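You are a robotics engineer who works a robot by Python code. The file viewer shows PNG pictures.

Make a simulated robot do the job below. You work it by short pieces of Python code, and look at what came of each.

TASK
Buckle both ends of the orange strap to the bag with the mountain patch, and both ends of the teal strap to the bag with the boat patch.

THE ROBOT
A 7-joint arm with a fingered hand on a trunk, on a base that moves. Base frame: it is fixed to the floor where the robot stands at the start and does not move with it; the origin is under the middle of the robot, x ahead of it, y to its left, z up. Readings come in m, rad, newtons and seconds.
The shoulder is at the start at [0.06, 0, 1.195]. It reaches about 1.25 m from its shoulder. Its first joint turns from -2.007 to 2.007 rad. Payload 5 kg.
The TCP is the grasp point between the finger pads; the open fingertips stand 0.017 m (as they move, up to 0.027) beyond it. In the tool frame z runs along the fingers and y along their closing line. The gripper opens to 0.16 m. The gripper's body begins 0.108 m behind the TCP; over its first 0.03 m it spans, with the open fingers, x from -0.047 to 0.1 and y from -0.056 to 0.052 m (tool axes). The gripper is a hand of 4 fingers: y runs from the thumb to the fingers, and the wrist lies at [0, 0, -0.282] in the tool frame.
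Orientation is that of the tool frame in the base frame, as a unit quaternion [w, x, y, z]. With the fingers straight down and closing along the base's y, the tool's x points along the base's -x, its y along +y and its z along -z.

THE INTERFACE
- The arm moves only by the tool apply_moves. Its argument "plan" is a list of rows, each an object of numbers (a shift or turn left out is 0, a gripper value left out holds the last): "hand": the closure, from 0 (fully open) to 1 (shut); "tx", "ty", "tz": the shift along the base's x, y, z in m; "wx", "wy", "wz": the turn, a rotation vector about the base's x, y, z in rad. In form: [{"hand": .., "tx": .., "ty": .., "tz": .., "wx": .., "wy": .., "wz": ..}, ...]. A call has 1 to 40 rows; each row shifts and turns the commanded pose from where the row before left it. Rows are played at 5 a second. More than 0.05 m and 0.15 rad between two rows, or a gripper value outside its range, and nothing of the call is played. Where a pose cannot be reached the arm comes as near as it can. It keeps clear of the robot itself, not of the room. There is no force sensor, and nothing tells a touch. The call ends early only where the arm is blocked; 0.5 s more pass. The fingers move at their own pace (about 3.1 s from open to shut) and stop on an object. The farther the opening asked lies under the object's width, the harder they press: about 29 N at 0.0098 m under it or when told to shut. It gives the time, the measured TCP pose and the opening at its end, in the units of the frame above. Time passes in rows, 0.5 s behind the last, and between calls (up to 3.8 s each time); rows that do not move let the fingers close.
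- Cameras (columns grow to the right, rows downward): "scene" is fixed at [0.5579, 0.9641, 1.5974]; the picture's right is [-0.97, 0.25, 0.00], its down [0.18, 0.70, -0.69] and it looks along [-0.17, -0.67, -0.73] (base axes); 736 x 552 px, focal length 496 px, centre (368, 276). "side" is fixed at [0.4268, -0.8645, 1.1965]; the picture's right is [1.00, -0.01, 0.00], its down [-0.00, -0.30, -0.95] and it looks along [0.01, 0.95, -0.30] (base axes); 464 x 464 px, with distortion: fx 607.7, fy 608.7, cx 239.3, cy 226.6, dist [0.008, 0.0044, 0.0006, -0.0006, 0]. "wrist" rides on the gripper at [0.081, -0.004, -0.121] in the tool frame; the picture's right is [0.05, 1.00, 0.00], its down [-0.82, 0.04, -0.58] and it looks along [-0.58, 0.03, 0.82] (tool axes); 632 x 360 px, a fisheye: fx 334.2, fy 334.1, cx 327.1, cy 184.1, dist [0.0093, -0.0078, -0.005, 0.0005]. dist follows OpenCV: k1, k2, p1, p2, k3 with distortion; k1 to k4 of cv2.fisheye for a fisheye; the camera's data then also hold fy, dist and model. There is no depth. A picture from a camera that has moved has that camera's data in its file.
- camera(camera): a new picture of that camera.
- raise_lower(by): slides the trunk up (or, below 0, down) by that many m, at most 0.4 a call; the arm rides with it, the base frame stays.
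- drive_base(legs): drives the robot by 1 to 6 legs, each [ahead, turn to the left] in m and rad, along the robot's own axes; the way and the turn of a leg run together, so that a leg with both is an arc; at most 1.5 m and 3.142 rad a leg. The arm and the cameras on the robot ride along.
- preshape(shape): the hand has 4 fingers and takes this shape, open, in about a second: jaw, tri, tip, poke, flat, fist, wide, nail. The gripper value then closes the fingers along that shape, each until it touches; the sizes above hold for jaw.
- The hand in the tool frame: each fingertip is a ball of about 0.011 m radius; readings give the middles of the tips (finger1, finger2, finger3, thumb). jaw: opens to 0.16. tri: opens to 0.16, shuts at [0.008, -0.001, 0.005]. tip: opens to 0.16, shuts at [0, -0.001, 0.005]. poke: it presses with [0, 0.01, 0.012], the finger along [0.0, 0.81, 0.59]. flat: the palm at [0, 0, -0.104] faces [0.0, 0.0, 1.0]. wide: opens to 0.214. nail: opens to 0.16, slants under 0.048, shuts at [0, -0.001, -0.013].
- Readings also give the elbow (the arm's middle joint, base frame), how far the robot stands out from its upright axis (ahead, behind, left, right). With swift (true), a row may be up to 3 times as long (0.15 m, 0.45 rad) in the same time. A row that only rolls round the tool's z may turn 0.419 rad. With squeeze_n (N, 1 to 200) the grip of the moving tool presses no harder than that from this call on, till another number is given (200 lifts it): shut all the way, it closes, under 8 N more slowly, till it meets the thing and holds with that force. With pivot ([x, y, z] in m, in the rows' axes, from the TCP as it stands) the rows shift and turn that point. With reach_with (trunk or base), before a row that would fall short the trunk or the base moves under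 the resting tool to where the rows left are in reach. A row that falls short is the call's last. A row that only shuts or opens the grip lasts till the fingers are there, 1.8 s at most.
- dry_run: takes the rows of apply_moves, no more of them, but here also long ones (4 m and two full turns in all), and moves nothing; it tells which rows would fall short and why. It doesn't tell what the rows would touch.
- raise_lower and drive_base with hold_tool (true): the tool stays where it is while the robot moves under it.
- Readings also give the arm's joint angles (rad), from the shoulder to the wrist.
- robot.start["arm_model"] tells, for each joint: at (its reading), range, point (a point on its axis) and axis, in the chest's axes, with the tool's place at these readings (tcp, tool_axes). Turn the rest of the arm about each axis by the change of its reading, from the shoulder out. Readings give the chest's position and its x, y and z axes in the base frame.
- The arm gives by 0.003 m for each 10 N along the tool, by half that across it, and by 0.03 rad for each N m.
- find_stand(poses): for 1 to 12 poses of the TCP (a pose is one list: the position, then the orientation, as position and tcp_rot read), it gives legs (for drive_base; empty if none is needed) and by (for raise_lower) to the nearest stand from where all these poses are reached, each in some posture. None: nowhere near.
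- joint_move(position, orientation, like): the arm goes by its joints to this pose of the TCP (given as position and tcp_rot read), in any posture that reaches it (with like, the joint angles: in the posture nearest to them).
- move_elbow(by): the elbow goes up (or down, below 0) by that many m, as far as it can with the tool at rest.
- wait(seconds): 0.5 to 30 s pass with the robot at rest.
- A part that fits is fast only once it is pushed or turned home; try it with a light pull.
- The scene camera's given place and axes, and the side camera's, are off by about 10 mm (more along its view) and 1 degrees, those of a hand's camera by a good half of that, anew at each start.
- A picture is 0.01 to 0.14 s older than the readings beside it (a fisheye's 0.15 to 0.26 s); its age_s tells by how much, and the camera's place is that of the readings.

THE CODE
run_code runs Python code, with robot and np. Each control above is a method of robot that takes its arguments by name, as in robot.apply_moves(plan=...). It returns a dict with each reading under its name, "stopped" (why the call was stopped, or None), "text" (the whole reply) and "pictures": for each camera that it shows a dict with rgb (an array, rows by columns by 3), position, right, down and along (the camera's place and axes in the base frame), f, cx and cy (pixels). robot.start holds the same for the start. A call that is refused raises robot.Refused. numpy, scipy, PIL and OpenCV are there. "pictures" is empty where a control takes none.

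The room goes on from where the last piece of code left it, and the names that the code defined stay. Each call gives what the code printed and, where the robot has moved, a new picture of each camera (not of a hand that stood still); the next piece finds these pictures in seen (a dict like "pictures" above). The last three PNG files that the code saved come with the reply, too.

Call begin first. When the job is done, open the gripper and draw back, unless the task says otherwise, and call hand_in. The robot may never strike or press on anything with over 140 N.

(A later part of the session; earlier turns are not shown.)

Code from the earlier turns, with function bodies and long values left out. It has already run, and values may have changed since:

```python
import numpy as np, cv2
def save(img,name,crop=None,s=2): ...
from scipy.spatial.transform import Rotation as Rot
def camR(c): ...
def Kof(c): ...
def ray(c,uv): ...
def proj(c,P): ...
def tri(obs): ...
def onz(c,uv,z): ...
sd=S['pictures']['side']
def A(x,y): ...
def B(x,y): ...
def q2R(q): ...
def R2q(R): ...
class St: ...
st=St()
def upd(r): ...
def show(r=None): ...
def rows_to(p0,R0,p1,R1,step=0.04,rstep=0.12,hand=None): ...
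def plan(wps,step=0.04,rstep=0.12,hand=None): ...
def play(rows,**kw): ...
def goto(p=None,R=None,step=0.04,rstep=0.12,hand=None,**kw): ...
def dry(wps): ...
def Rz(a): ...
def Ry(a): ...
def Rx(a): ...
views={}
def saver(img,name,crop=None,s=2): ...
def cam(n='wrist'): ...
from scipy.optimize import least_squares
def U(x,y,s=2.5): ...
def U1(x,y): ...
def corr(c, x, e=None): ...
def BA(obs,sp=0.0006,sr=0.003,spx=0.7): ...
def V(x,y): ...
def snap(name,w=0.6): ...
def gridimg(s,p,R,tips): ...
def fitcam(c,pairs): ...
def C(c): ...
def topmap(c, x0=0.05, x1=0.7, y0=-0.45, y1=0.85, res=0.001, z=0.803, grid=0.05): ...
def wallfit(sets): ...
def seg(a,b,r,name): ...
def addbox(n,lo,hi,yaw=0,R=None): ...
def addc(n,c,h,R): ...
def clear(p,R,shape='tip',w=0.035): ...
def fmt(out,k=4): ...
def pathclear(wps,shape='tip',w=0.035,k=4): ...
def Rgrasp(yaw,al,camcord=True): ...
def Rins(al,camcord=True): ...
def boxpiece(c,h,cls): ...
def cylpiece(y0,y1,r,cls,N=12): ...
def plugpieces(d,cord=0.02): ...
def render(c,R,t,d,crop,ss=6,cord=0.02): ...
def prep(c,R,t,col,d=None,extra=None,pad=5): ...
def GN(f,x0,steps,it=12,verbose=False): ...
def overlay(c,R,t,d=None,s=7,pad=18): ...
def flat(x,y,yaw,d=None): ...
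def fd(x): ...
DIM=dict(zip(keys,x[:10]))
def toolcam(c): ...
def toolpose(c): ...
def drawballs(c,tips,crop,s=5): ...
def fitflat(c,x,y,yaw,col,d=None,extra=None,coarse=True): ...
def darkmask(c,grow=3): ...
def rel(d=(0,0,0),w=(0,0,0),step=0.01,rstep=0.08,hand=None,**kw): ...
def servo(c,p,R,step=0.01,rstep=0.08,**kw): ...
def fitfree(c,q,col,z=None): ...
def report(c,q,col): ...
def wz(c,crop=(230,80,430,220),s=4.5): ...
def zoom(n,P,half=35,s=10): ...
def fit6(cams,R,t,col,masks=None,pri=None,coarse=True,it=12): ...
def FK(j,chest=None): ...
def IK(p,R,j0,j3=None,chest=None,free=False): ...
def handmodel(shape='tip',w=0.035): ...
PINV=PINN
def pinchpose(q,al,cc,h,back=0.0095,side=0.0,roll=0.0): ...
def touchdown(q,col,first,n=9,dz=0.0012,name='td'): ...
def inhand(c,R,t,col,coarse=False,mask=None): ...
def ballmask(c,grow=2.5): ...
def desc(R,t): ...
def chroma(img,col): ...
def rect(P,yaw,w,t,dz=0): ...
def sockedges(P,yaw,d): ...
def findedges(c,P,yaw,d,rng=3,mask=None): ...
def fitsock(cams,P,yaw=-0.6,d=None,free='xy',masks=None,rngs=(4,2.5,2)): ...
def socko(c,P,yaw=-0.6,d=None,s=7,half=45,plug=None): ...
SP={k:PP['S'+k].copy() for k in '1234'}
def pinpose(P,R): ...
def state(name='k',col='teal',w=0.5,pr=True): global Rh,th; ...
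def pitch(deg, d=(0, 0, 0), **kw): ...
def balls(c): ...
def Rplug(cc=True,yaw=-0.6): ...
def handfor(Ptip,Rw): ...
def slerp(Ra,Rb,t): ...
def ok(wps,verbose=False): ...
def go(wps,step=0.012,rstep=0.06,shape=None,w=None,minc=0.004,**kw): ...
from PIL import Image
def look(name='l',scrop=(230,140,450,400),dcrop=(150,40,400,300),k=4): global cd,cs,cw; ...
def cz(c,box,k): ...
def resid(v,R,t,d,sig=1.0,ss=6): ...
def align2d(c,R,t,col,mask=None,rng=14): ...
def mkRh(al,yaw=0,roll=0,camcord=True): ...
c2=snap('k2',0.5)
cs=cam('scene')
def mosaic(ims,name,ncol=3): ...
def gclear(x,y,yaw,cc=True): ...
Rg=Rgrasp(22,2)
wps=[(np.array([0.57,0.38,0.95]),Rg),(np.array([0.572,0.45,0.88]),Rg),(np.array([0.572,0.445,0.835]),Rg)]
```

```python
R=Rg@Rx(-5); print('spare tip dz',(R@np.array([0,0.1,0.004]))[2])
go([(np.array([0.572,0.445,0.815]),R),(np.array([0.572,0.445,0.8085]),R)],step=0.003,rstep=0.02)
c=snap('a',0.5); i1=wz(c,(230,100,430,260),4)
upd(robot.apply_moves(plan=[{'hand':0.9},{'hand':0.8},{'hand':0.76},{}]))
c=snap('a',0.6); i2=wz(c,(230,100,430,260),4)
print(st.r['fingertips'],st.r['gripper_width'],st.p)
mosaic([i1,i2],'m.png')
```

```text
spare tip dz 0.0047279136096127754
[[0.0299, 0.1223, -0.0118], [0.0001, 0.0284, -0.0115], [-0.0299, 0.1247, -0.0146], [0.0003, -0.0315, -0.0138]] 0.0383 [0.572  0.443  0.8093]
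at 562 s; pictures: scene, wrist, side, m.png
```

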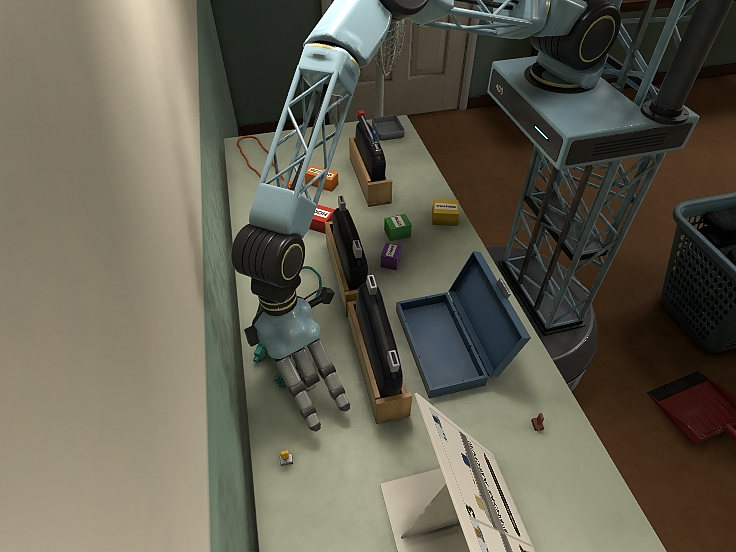

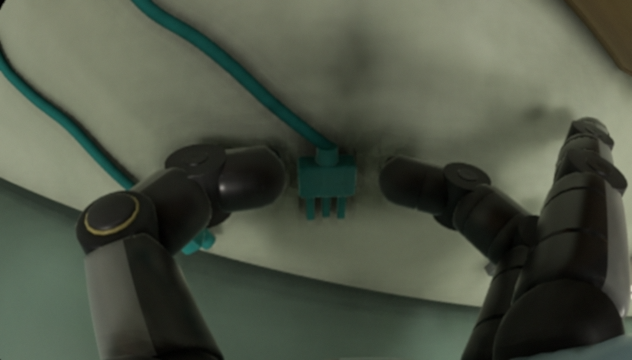

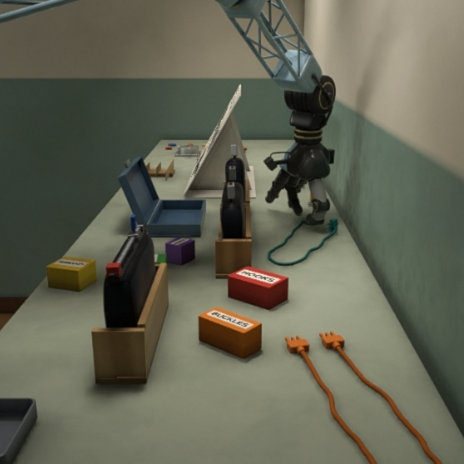

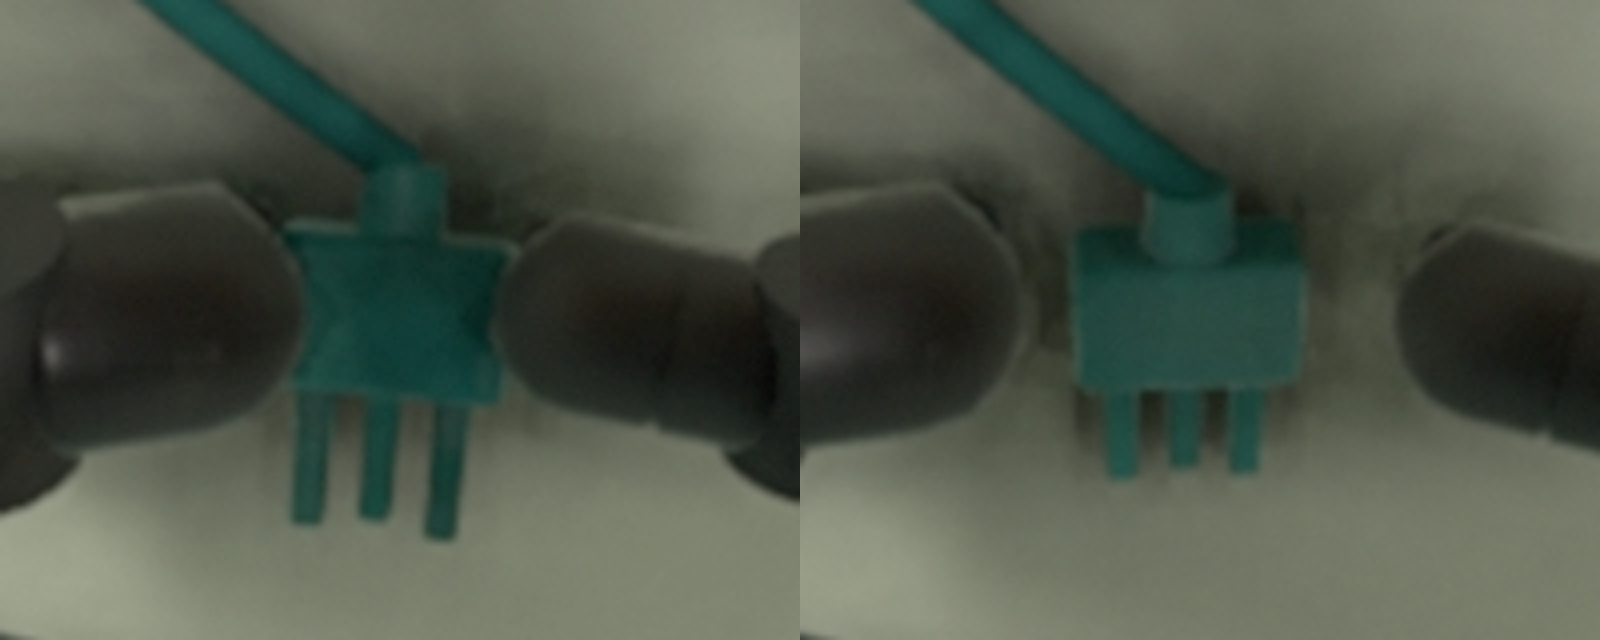

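```python
CORD=0.0
q,rms=fitflat(C(c),0.581,0.448,23,'teal',extra=darkmask(c)); print(q,rms); qT1=q
i1=overlay(C(c),*flat(*q))
R=Rgrasp(22,2)
wps=[(np.array([0.572,0.445,0.84]),R),(np.array([0.565,0.445,1.04]),R),(np.array([0.45,0.47,1.06]),Rgrasp(0,15))]
pathclear(wps,'nail',0.04); go(wps,step=0.015)
upd(robot.apply_moves(plan=[{'hand':0.3},{}]))
c=snap('bagM1',0.6); save(c,'w.png',s=3); Image.fromarray(i1).save('o.png')
```

```text
[0.5877 0.4493 7.856 ] 0.3625215084429489
 leg 0 table 0.008(thumb), standM 0.037(sparetip), slider 0.038(sparetip), wall 0.039(palm)
 leg 1 standM 0.037(sparetip), slider 0.041(sparetip), table 0.042(sparetip), wall 0.044(palm)
 leg 2 wall 0.051(palm), board 0.075(sparetip), S4 0.097(sparetip), S3 0.107(thumb)
at 570 s; pictures: scene, wrist, side, w.png, o.png
```

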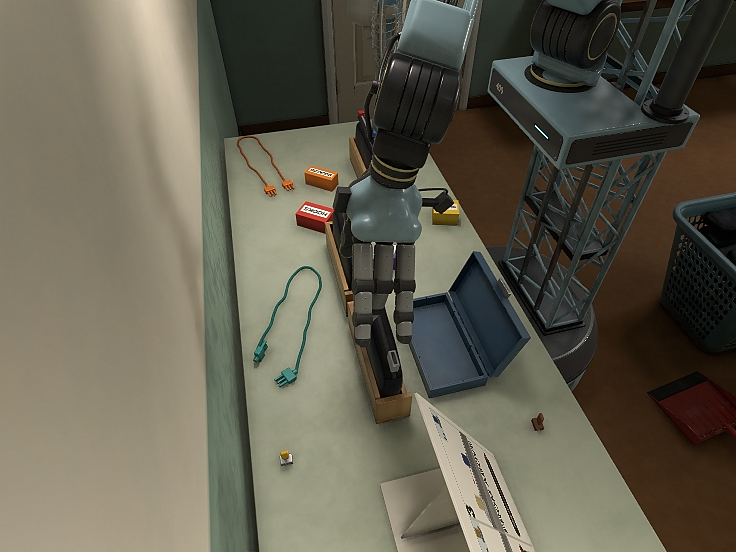

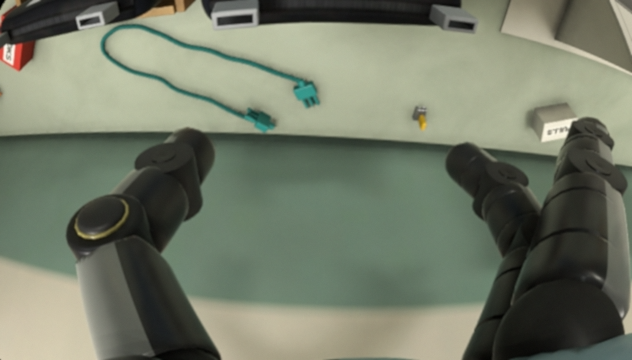

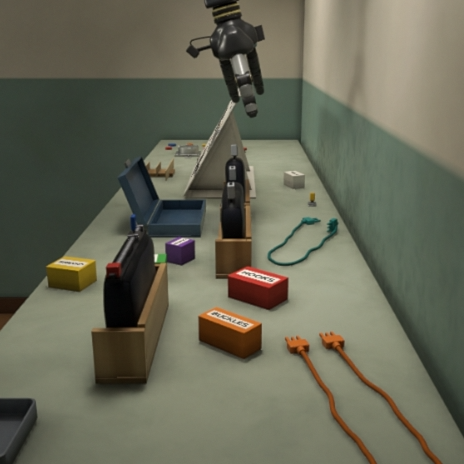

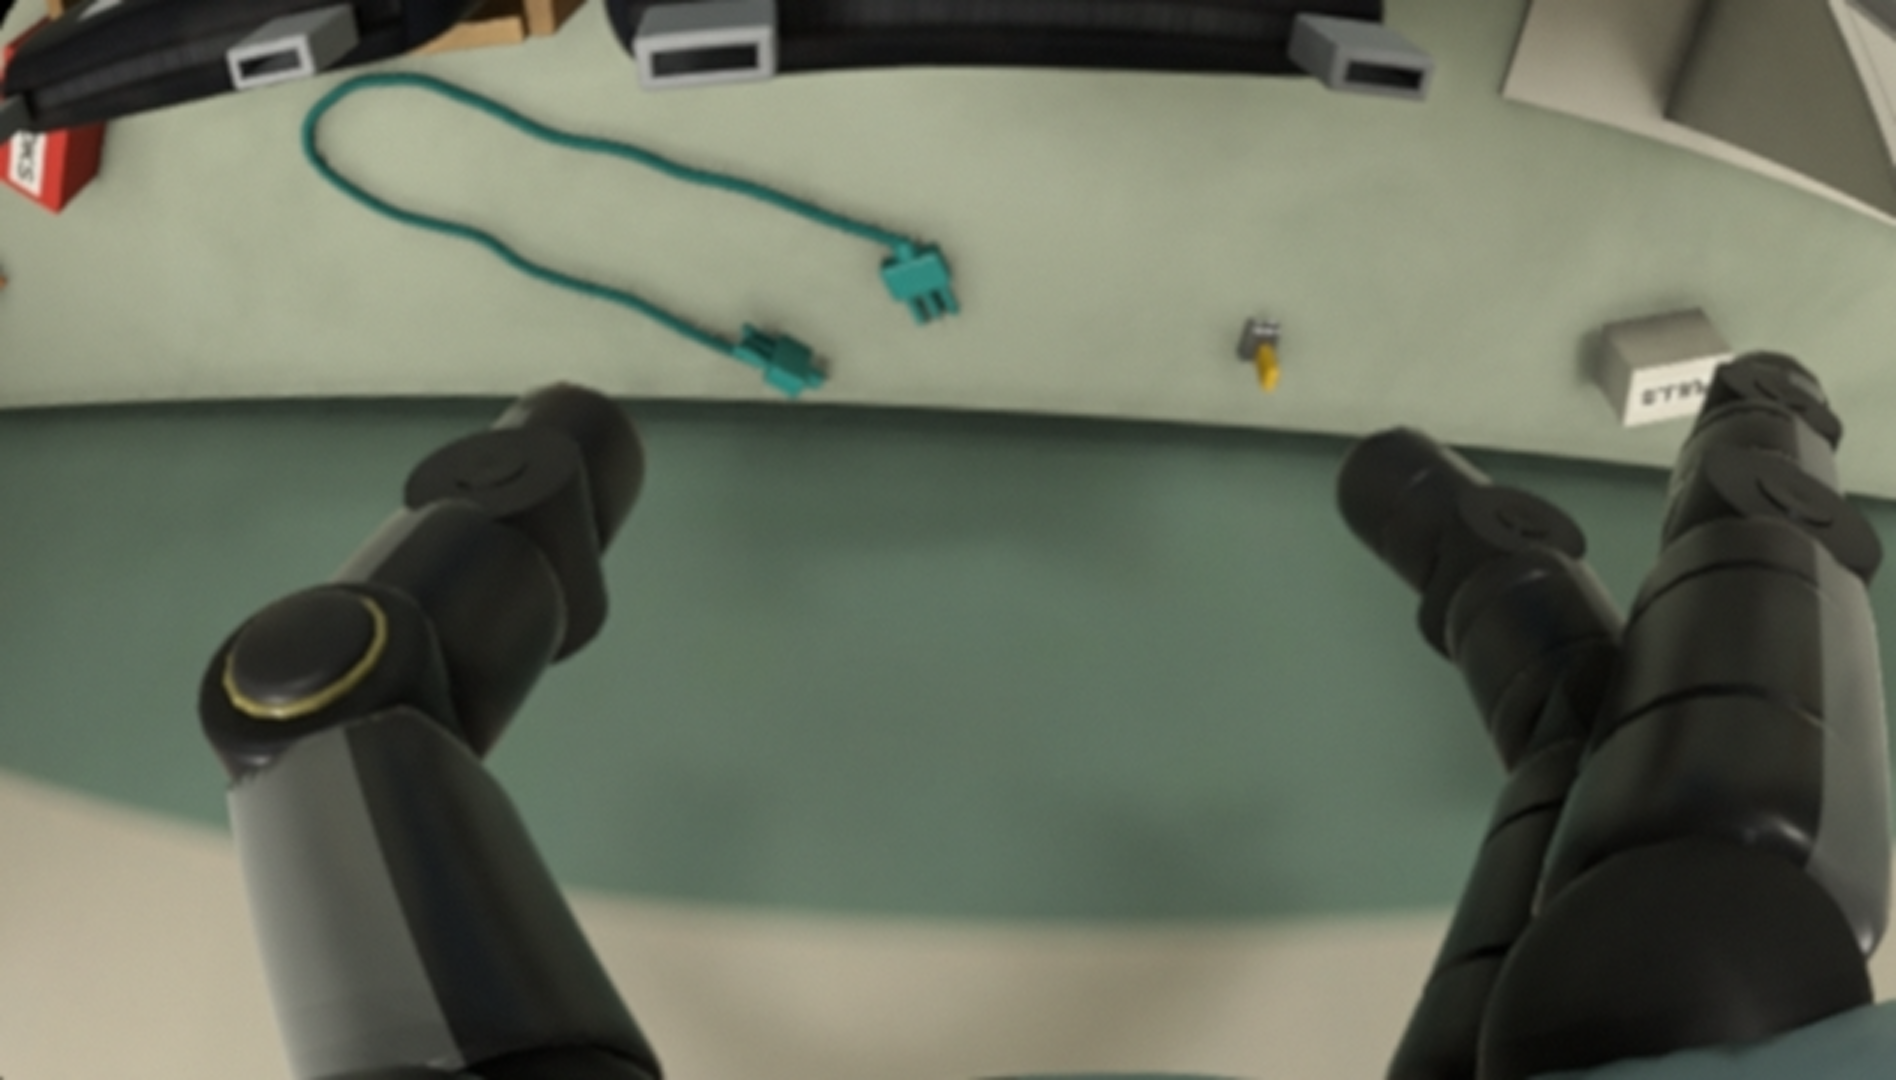

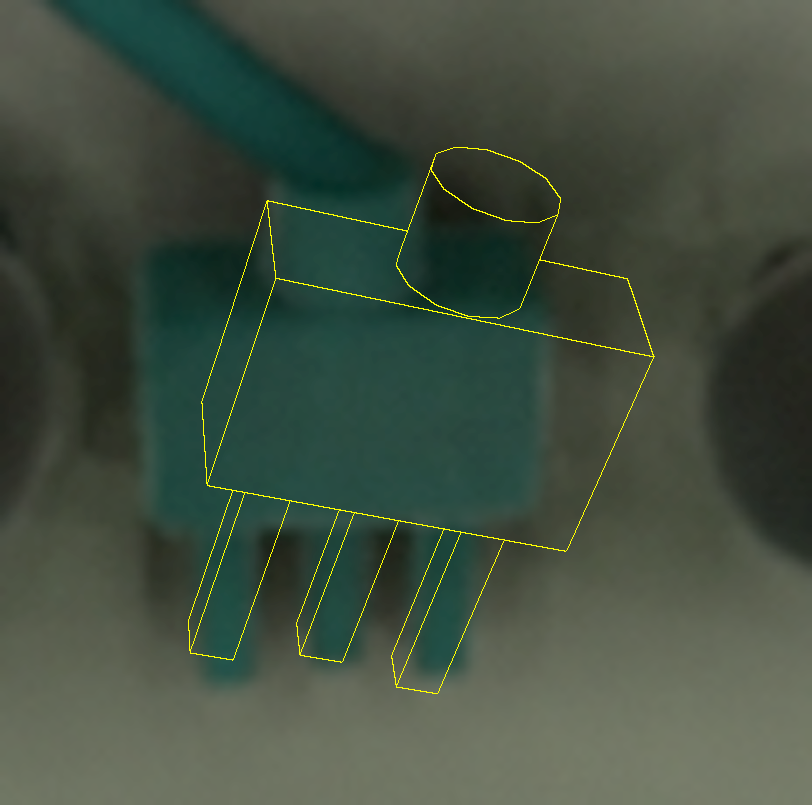

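```python
# scene picture (hand low in the lane): sockets at
i=cz(cs,(355,265,405,385),10); i.save('a.png')
for nm,uw,us in (('S3',(235.0,20.0),(371.3,281.0)),('S4',(461.3,24.5),(393.2,357.7))):
    print(nm,tri([(C(c),uw),(C(cs),us)]) if True else 0)
```

```text
S3 (array([0.4131, 0.4109, 0.9809]), [0.001, 0.001])
S4 (array([0.4155, 0.5544, 0.9552]), [0.0002, 0.0002])
at 570 s; pictures: a.png
```

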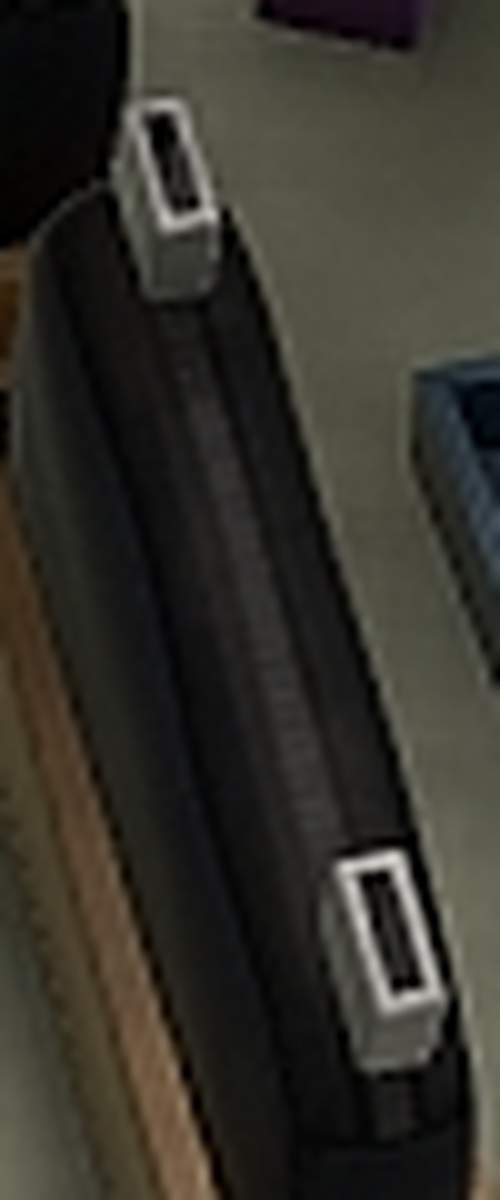

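```python
upd(robot.apply_moves(plan=[{'hand':0.98},{},{}],squeeze_n=20))
R=Rgrasp(90,0)
wps=[(np.array([0.43,0.465,1.05]),Rgrasp(45,5)),(np.array([0.4135,0.462,1.01]),R),(np.array([0.4135,0.462,0.955]),R)]
print(ok(wps,True)); pathclear(wps,'nail',0.003); go(wps,step=0.012)
ims=[]
def sidez(P=(0.413,0.40,0.955),half=30,s=8): return zoom('side',P,half,s)
c=snap('a',0.4); ims.append(sidez()); print(st.r['fingertips'])
for p in ([0.4135,0.461,0.942],[0.4135,0.456,0.936],[0.4135,0.451,0.931]):
    go([(np.array(p),R)],step=0.002); c=snap('a',0.4); ims.append(sidez()); print(st.p,proj(C(c),SP['S3'])[0])
mosaic(ims,'m.png',4)
```

```text
every row is in reach
True
 leg 0 board 0.074(sparetip), S4 0.081(sparein), S3 0.105(thumbtip), bagM 0.107(sparein)
 leg 1 S3 0.074(fingertip), S4 0.077(fingertip), bagM 0.080(fingertip), board 0.106(sparetip)
 leg 2 bagM 0.025(fingertip), S3 0.047(thumbtip), S4 0.050(thumbtip), standM 0.082(fingertip)
Traceback (most recent call last):
  File "code102", line 7, in <module>
    c=snap('a',0.4); ims.append(sidez()); print(st.r['fingertips'])
  File "code15", line 3, in snap
    upd(robot.wait(seconds=w))
        ~~~~~~~~~~^^^^^^^^^^^
Refused: 0.4 is not a number from 0.5 to 30
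at 583 s; pictures: scene, wrist, side
```

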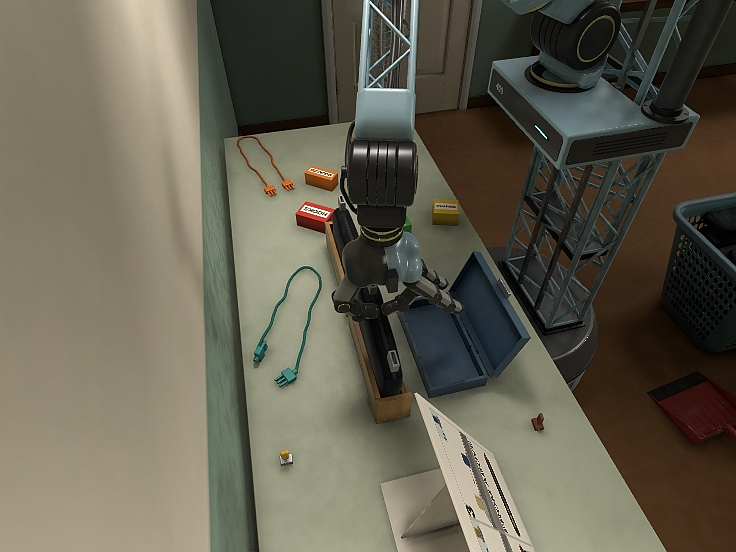

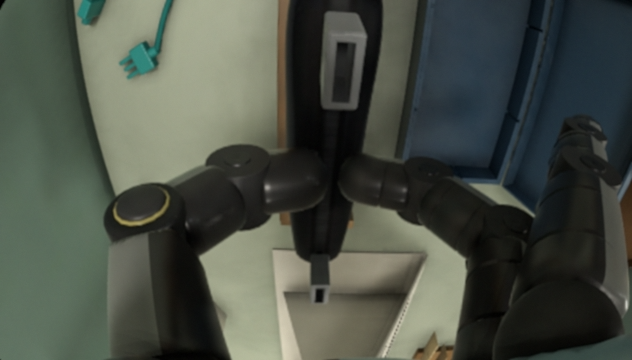

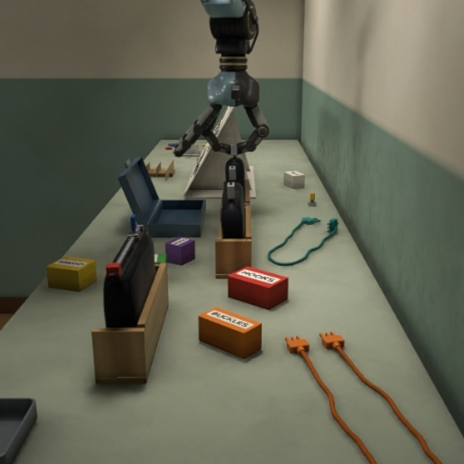

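```python
ims=[]
def sockuv(c): 
    return wz(c,(290,0,400,130),4)
c=snap('a',0.5); print(st.r['fingertips'],st.p)
for p in ([0.4135,0.461,0.943],[0.4135,0.458,0.938],[0.4135,0.454,0.933]):
    go([(np.array(p),R)],step=0.002); c=snap('a',0.5); ims.append(sidez(P=(0.413,0.40,0.955),half=28,s=9)); print(st.p,np.array(st.r['fingertips'])[[1,3]].tolist())
    ims.append(socko(C(c),SP['S3'],s=5,half=50))
mosaic(ims[0::2]+ims[1::2],'m.png',3)
```

```text
[[0.0306, 0.1186, -0.0106], [0.0003, 0.0119, -0.0118], [-0.0296, 0.1227, -0.0131], [-0.0006, -0.0142, -0.0137]] [0.4122 0.4617 0.9548]
[0.4139 0.4599 0.9441] [[0.0003, 0.0119, -0.0118], [-0.0006, -0.0142, -0.0137]]
Traceback (most recent call last):
  File "code103", line 7, in <module>
    ims.append(socko(C(c),SP['S3'],s=5,half=50))
                          ~~^^^^^^
KeyError: 'S3'
at 585 s; pictures: scene, wrist, side
```

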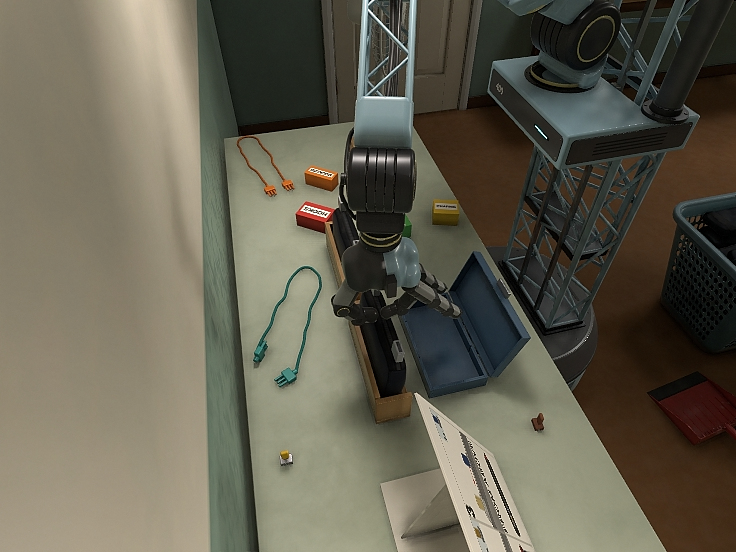

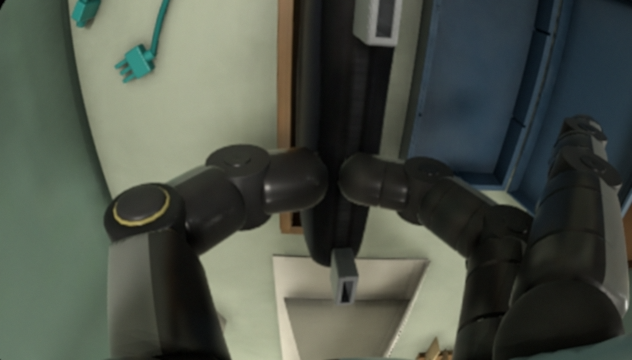

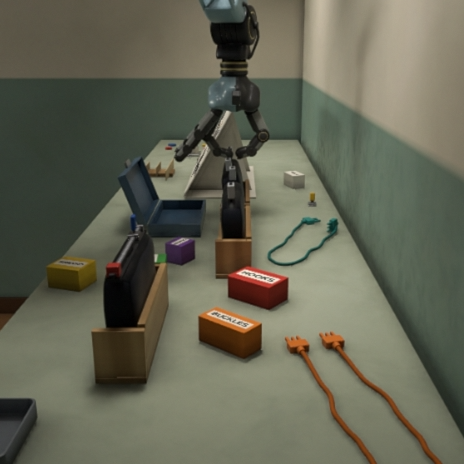

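```python
print(SP)
go([(np.array([0.4135,0.461,1.0]),R)],step=0.01)
upd(robot.apply_moves(plan=[{'hand':0.4},{}]))
go([(np.array([0.4135,0.45,1.04]),R)],step=0.01)
c=snap('bagM2',0.6); cs=cam('scene'); cd=cam('side')
save(c,'w.png',crop=(180,0,480,360),s=4)
W=Image.new('RGB',(1920,1280))
W.paste(cz(sd,(200,130,290,250),10),(0,0)); W.paste(cz(cd,(200,130,290,250),10),(960,0)); W.save('b.png')
```

```text
{'1': array([0.4095, 0.1466, 0.9586]), '2': array([0.4114, 0.2902, 0.9583]), '3': array([0.4121, 0.3913, 0.9591]), '4': array([0.4136, 0.5367, 0.9584])}
at 591 s; pictures: scene, wrist, side, w.png, b.png
```

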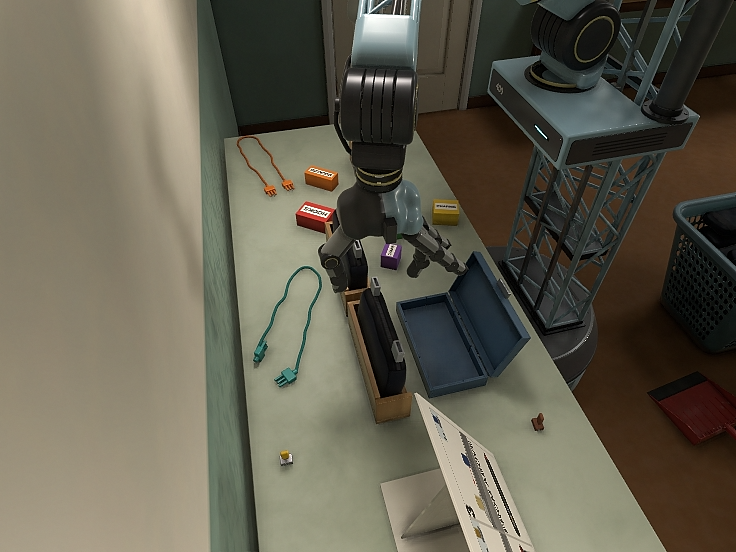

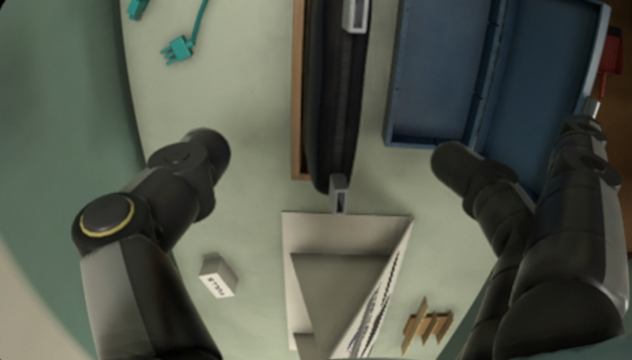

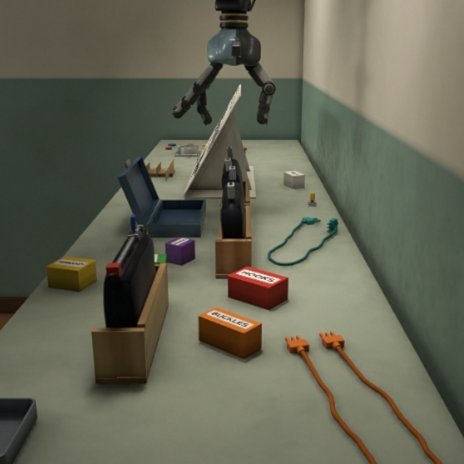

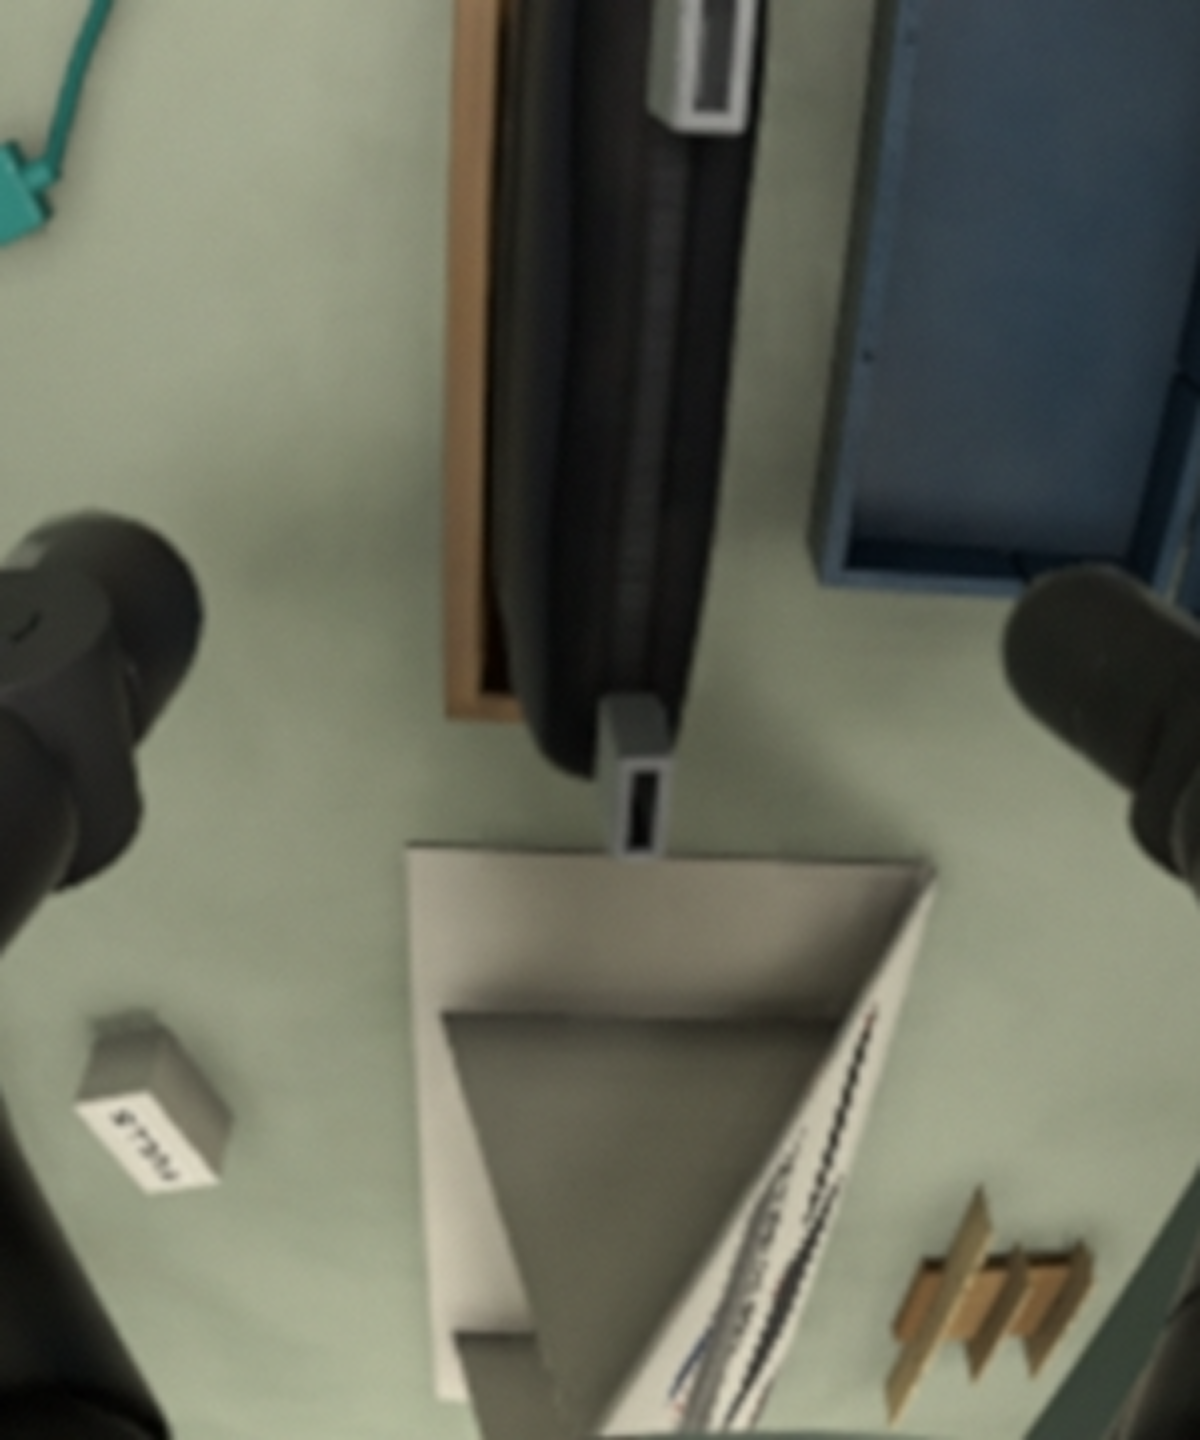

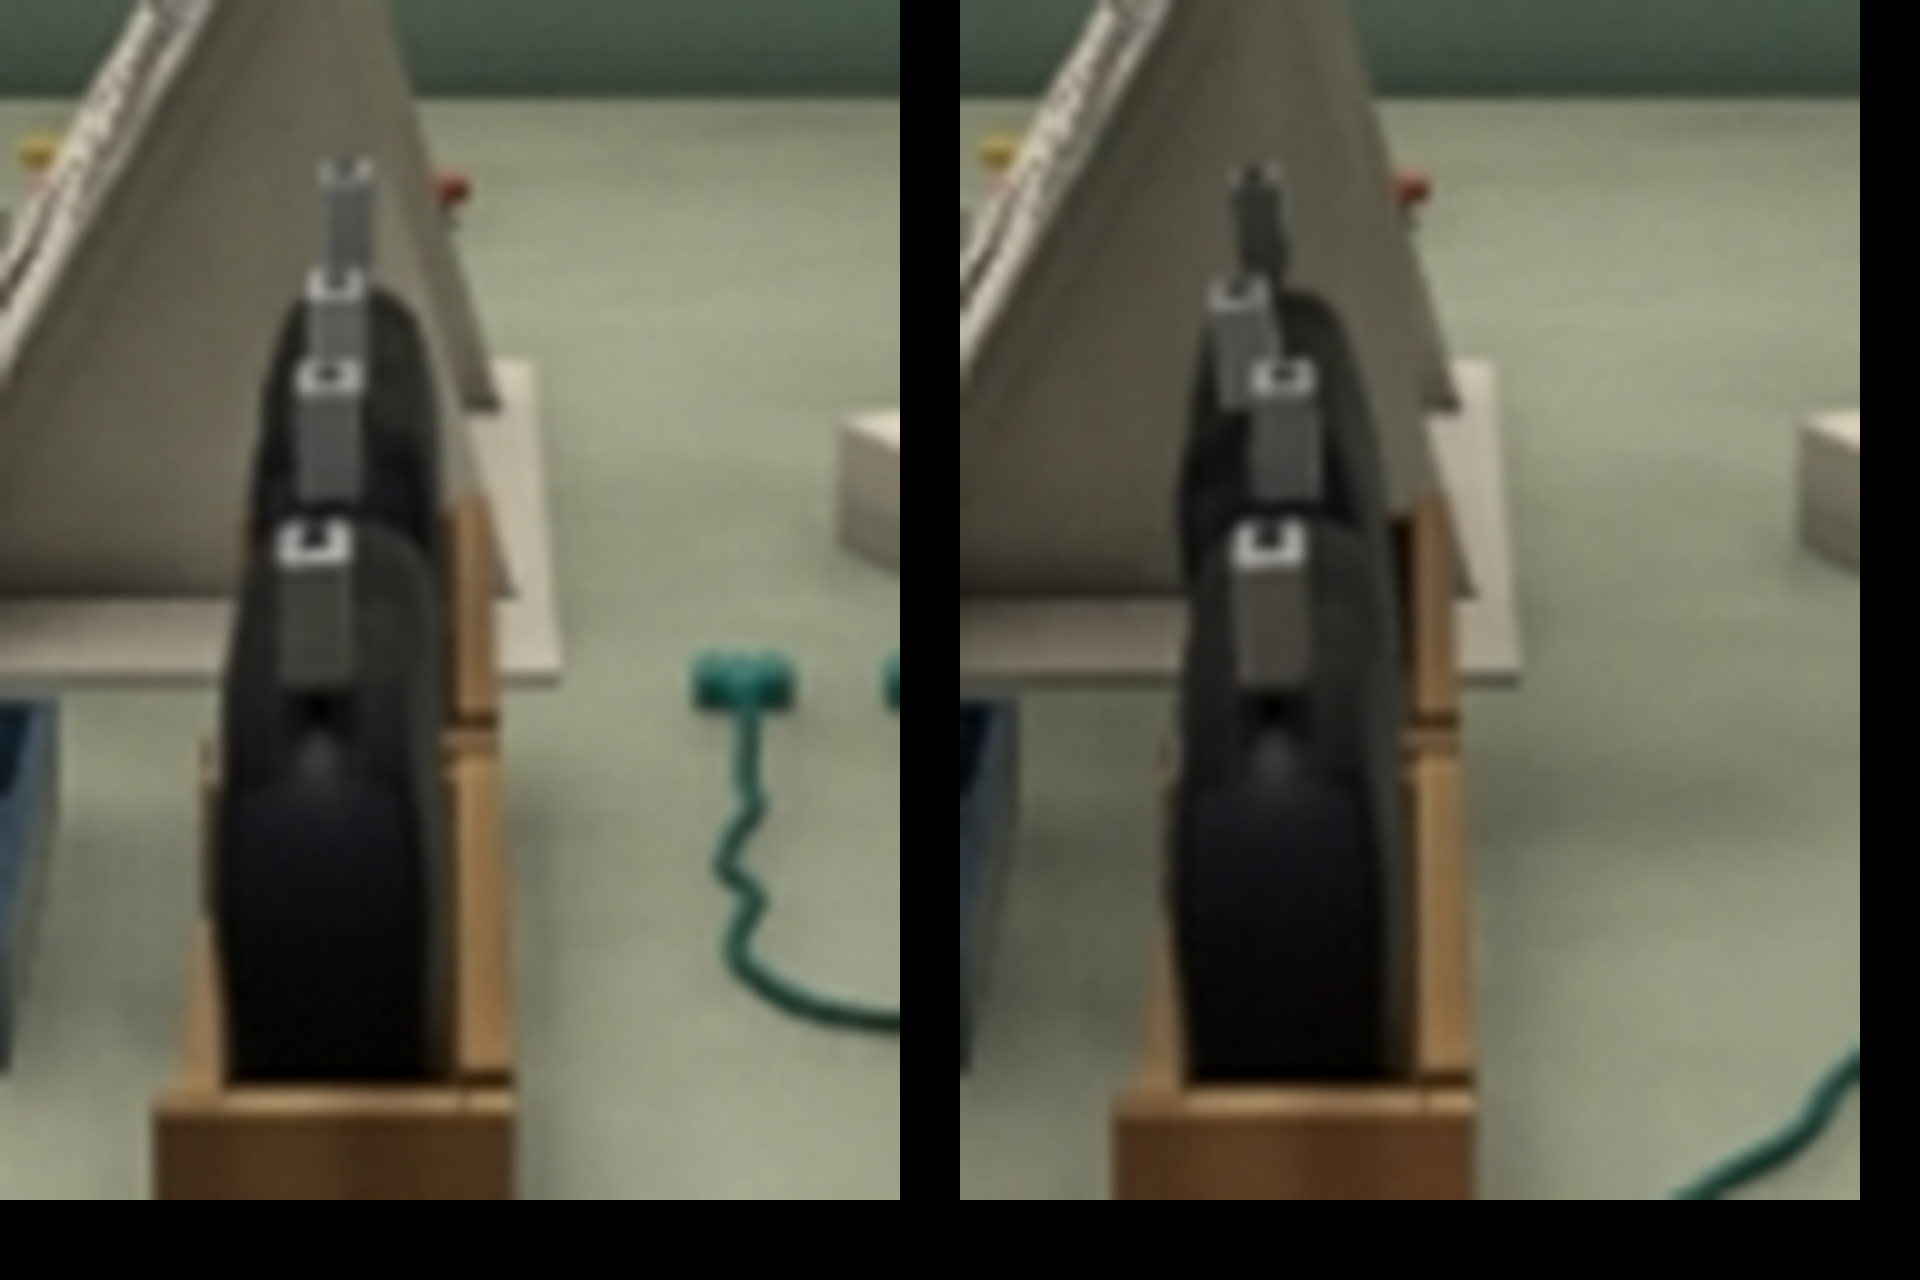

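```python
from scipy.ndimage import map_coordinates
def plugedges(d,step=0.0009):
    P=[];T=[];K=[]
    def box(x0,x1,y0,y1,z0,z1,k,m):
        lo=np.array([x0,y0,z0]);hi=np.array([x1,y1,z1])
        for a in range(3):
            b,c_=[i for i in range(3) if i!=a]
            L=hi[a]-lo[a]; n=max(2,int((L-2*m)/step)+1) if L>2*m+3e-4 else 1
            ss=np.linspace(lo[a]+m,hi[a]-m,n) if n>1 else [(lo[a]+hi[a])/2]
            for u in (lo[b],hi[b]):
                for v in (lo[c_],hi[c_]):
                    for s in ss:
                        p=np.zeros(3);p[a]=s;p[b]=u;p[c_]=v;P.append(p);T.append(np.eye(3)[a]);K.append(k)
    box(-d['W']/2,d['W']/2,-d['L'],0,-d['T']/2,d['T']/2,0,0.0018)
    for i,x in enumerate((-d['ps'],0,d['ps'])):
        box(x-d['pw']/2,x+d['pw']/2,0,d['pm'] if i==1 else d['pl'],-d['pt']/2,d['pt']/2,1+i,0.0011)
    return np.array(P),np.array(T),np.array(K)
def isplug(v,col):
    r,g,b=v[...,0],v[...,1],v[...,2]
    if col=='teal': return (g-r)/(g+r+8)
    return (r-b)/(r+b+8)*0.75-0.1
def findpe(c,R,t,col,rng,mask=None,d=None):
    d=d or DIM; P,T,K=plugedges(d); X=t+P@R.T; uv=proj(c,X); uv2=proj(c,X+1e-4*T@R.T); tg=uv2-uv; ln=np.linalg.norm(tg,axis=1); tg/=ln[:,None]+1e-12
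    nn=np.c_[tg[:,1],-tg[:,0]]; crop=(int(uv[:,0].min())-25,int(uv[:,1].min())-25,int(uv[:,0].max())+25,int(uv[:,1].max())+25); ss=6
    lab=render(c,R,t,d,crop,ss,0)>0
    def ins(q): q=np.round((q-crop[:2]+.5)*ss-.5).astype(int); return lab[q[:,1],q[:,0]]
    a,b=ins(uv+0.5*nn),ins(uv-0.5*nn); sel=(a!=b)&(ln>0.3*np.median(ln)); nn[a]*=-1
    sel&=~ins(uv+2.2*nn)
    im=c['rgb'].astype(np.float32); H,Wd=im.shape[:2]; s=np.arange(-rng-3,rng+3.01,0.25); out=[]
    for i in np.where(sel)[0]:
        q=uv[i]+s[:,None]*nn[i]
        if q.min()<1 or q[:,0].max()>Wd-2 or q[:,1].max()>H-2: continue
        pr=np.mean([[map_coordinates(im[...,k],(q+o*tg[i])[:,::-1].T,order=1) for k in range(3)] for o in(-.6,0,.6)],0).T
        g=np.linalg.norm(pr[6:]-pr[:-6],axis=1); sg=s[3:-3]; tl=isplug(pr,col)
        cand=[j for j in range(1,len(g)-1) if abs(sg[j])<=rng and g[j]>=g[j-1] and g[j]>g[j+1] and g[j]>7 and tl[j+3-7]>0.17 and tl[j+3+7]<tl[j+3-7]-0.1 and tl[j+3+7]<0.2]
        if not cand: continue
        j=max(cand,key=lambda j:g[j]*np.exp(-(sg[j]/(1.5*rng))**2)); w=np.maximum(0,g[max(0,j-5):j+6]-0.6*g[j]); e=(w@sg[max(0,j-5):j+6])/w.sum()
        m=uv[i]+e*nn[i]
        if mask is not None and not mask[int(round(m[1])),int(round(m[0]))]: continue
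        out.append((P[i],m,nn[i],K[i]))
    return [np.array(x) for x in zip(*out)] if out else None
def efit(cams,R,t,col,masks=None,rngs=(3,2,1.5,1.5),pri=None,free=(1,1,1,1,1,1),d=None):
    masks=masks or [None]*len(cams); fr=np.array(free,float)
    for rng in rngs:
        E=[findpe(c,R,t,col,rng,m,d) for c,m in zip(cams,masks)]
        def f(x):
            R_=R@Rot.from_rotvec(x[3:6]*fr[3:]*30).as_matrix(); t_=t+R@(x[:3]*fr[:3]); r=[x[:6]*30,x[6:]*2000]
            if pri is not None: r.append(pri(R_,t_))
            for c,e in zip(cams,E):
                if e is not None: r.append(((proj(c,t_+e[0]@R_.T)-e[1])*e[2]).sum(1)+1000*np.where(e[3]==0,x[6],x[7]))
            return np.concatenate(r)
        s=least_squares(f,np.zeros(8),loss='soft_l1',f_scale=0.3,x_scale=1e-3); x=s.x; t=t+R@(x[:3]*fr[:3]); R=R@Rot.from_rotvec(x[3:6]*fr[3:]*30).as_matrix()
    efit.E=E; efit.b=x[6:]*1000; n=sum(len(e[0]) for e in E if e is not None)
    return R,t,float(np.sqrt(np.mean(s.fun[-n:]**2))),n
def eov(c,R,t,E=None,s=6,pad=14):
    im=overlay(c,R,t,s=s,pad=pad); uv=proj(c,t+np.array([[x,y,0] for x in(-.014,.014) for y in(-.025,.018)])@R.T); o=np.array([max(0,int(uv[:,0].min())-pad),max(0,int(uv[:,1].min())-pad)])
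    if E is not None:
        for m in E[1]: cv2.circle(im,tuple(np.round((m-o+.5)*s-.5).astype(int)),2,(255,0,0),-1)
    return im
def align2d(c,R,t,col,rng=14):
    v=prep(c,R,t,col,extra=None,pad=5); x0,y0,x1,y1=v['crop']
    T=(render(c,R,t,DIM,v['crop'],1,0)>0).astype(np.float32); F=np.clip(isplug(c['rgb'].astype(np.float32),col),0.1,0.3); F=cv2.copyMakeBorder(F,rng,rng,rng,rng,cv2.BORDER_REPLICATE)
    Fi=F[y0:y1+2*rng,x0:x1+2*rng]; r=cv2.matchTemplate(Fi,cv2.GaussianBlur(T,(0,0),1),cv2.TM_CCOEFF_NORMED); j,i=np.unravel_index(r.argmax(),r.shape)
    o,dn=ray(c,proj(c,t)[0]+[i-rng,j-rng]); return o+dn*np.linalg.norm(t-o),r.max()
ims=[]
for nm in ('k','k2'):
    c_=views[nm]; tc=toolcam(c_)
    for a0 in (-20,-35):
        R_=mkRh(a0,-3); t_=PINV-R_@np.array([-0.001,-0.009,0.012]); t_,q=align2d(tc,R_,t_,'teal')
        R2,t2,rms,n=efit([tc],R_,t_,'teal',[ballmask(c_,1.5)]); print(nm,a0,desc(R2,t2),round(rms,2),n,efit.b)
    ims.append(eov(tc,R2,t2,efit.E[0]))
p0,R_=toolpose(c2); 
mosaic(ims,'o.png')
print([k for k in views])
```

```text
k -20 alpha -17.9  yaw -3.2 roll -4.5  pinch in plug frame[-0.0031 -0.0121  0.0102] 0.26 190 [0.0929 1.0473]
k -35 alpha -18.9  yaw -3.2 roll -4.6  pinch in plug frame[-0.0032 -0.012   0.0105] 0.28 200 [0.1996 1.0535]
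k2 -20 alpha -21.1  yaw -3.0 roll -4.7  pinch in plug frame[-0.0033 -0.0117  0.0121] 0.32 197 [0.0788 0.7039]
k2 -35 alpha -21.6  yaw -3.0 roll -4.8  pinch in plug frame[-0.0033 -0.0116  0.0123] 0.33 198 [0.1294 0.6986]
['v1', 'v2', 'o1', 'o2', 'o3', 'o4', 's1', 's2', 's3', 's4', 's5', 's6', 's7', 's8', 'h_jaw', 'h_tip', 'h_nail', 't1', 't2', 't3', 't4', 't5', 't6', 't7', 'g1', 'g2', 'g3', 'n1', 'n2', 'n3', 'td', 'c1', 'c2', 'd1', 'd2', 'd3', 'd4', 'd5', 'd6', 'l', 'a1', 'k', 'k2', 'a', 'bagM1', 'bagM2']
at 591 s; pictures: o.png
```

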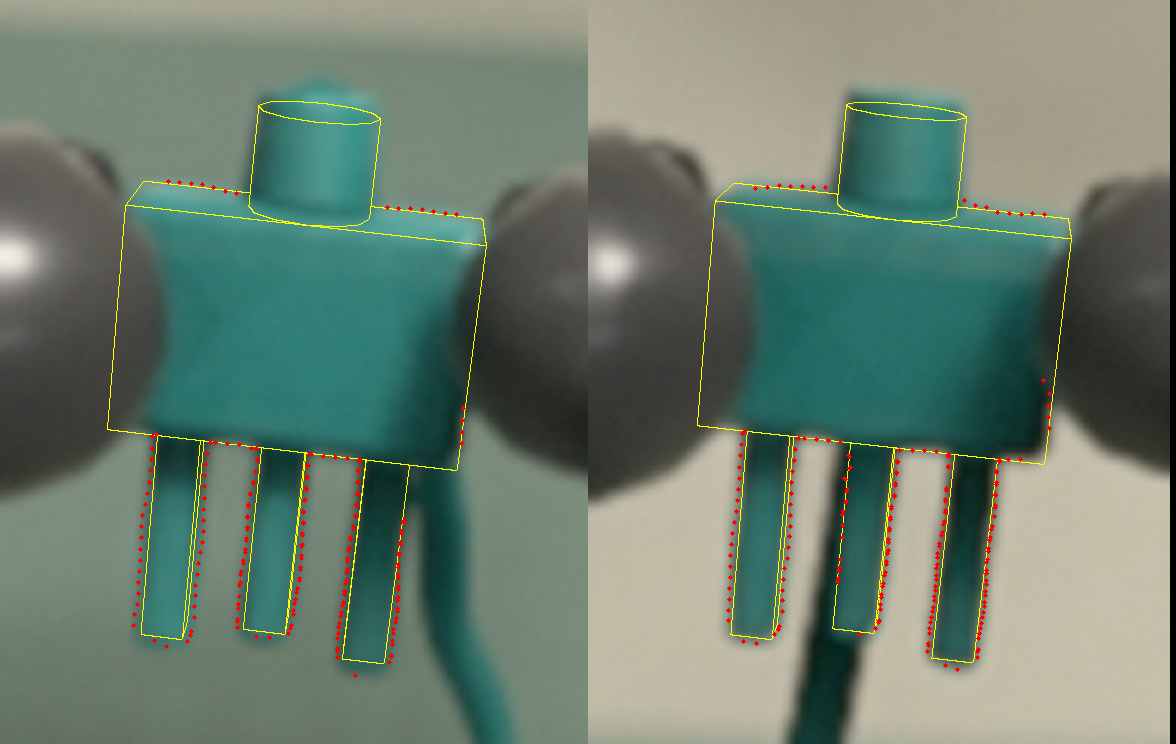

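```python
def eflat(c,q,col,al=True):
    cc=C(c); R_,t_=flat(*q)
    if al:
        t2,sc_=align2d(cc,R_,t_,col,rng=20); o=cc['position']; t_=o+(t2-o)*(t_[2]-o[2])/(t2[2]-o[2])
    m=ballmask(c,1.5) if 'tips' in c else None
    R2,t2,rms,n=efit([cc],R_,t_,col,[m],free=(1,1,0,0,0,1)); a=R2[:,1]
    return np.array([t2[0],t2[1],np.degrees(np.arctan2(a[1],a[0]))]),rms,n
q,rms,n=eflat(views['bagM1'],(0.582,0.445,22),'teal'); print(q,rms,n)
upd(robot.apply_moves(plan=[{'hand':0.76},{}]))
AL,RO=6,1.5
p,Rq=pinchpose(q,AL,True,0.03,0.010,0,RO)
wps=[(np.array([0.50,0.45,1.05]),Rgrasp(50,3)),(p+[0,0,0.17],Rq),(p,Rq)]
print(ok(wps,True)); pathclear(wps,'nail',0.04); go(wps,step=0.015)
c=snap('h',0.6); q,rms,n=eflat(c,q,'teal'); print(q,rms,n,efit.b); q2,r2=fitflat(C(c),*q,'teal',extra=darkmask(c),coarse=False); print(q2,r2)
Image.fromarray(eov(C(c),*flat(*q),efit.E[0])).save('o.png')
```

```text
[ 0.5886  0.4461 25.5406] 0.2781378637225931 105
every row is in reach
True
 leg 0 S3 0.093(fingertip), S4 0.094(sparetip), wall 0.105(thumb), bagM 0.109(fingertip)
 leg 1 wall 0.042(palm), S4 0.070(sparetip), bagM 0.091(sparetip), board 0.115(sparetip)
 leg 2 table 0.032(thumb), standM 0.040(sparetip), slider 0.041(sparetip), wall 0.042(palm)
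[ 0.5897  0.4471 23.7407] 0.5678288186531781 190 [0.4177 0.5399]
[ 0.5887  0.4476 23.014 ] 0.19645040378963732
at 601 s; pictures: scene, wrist, side, o.png
```

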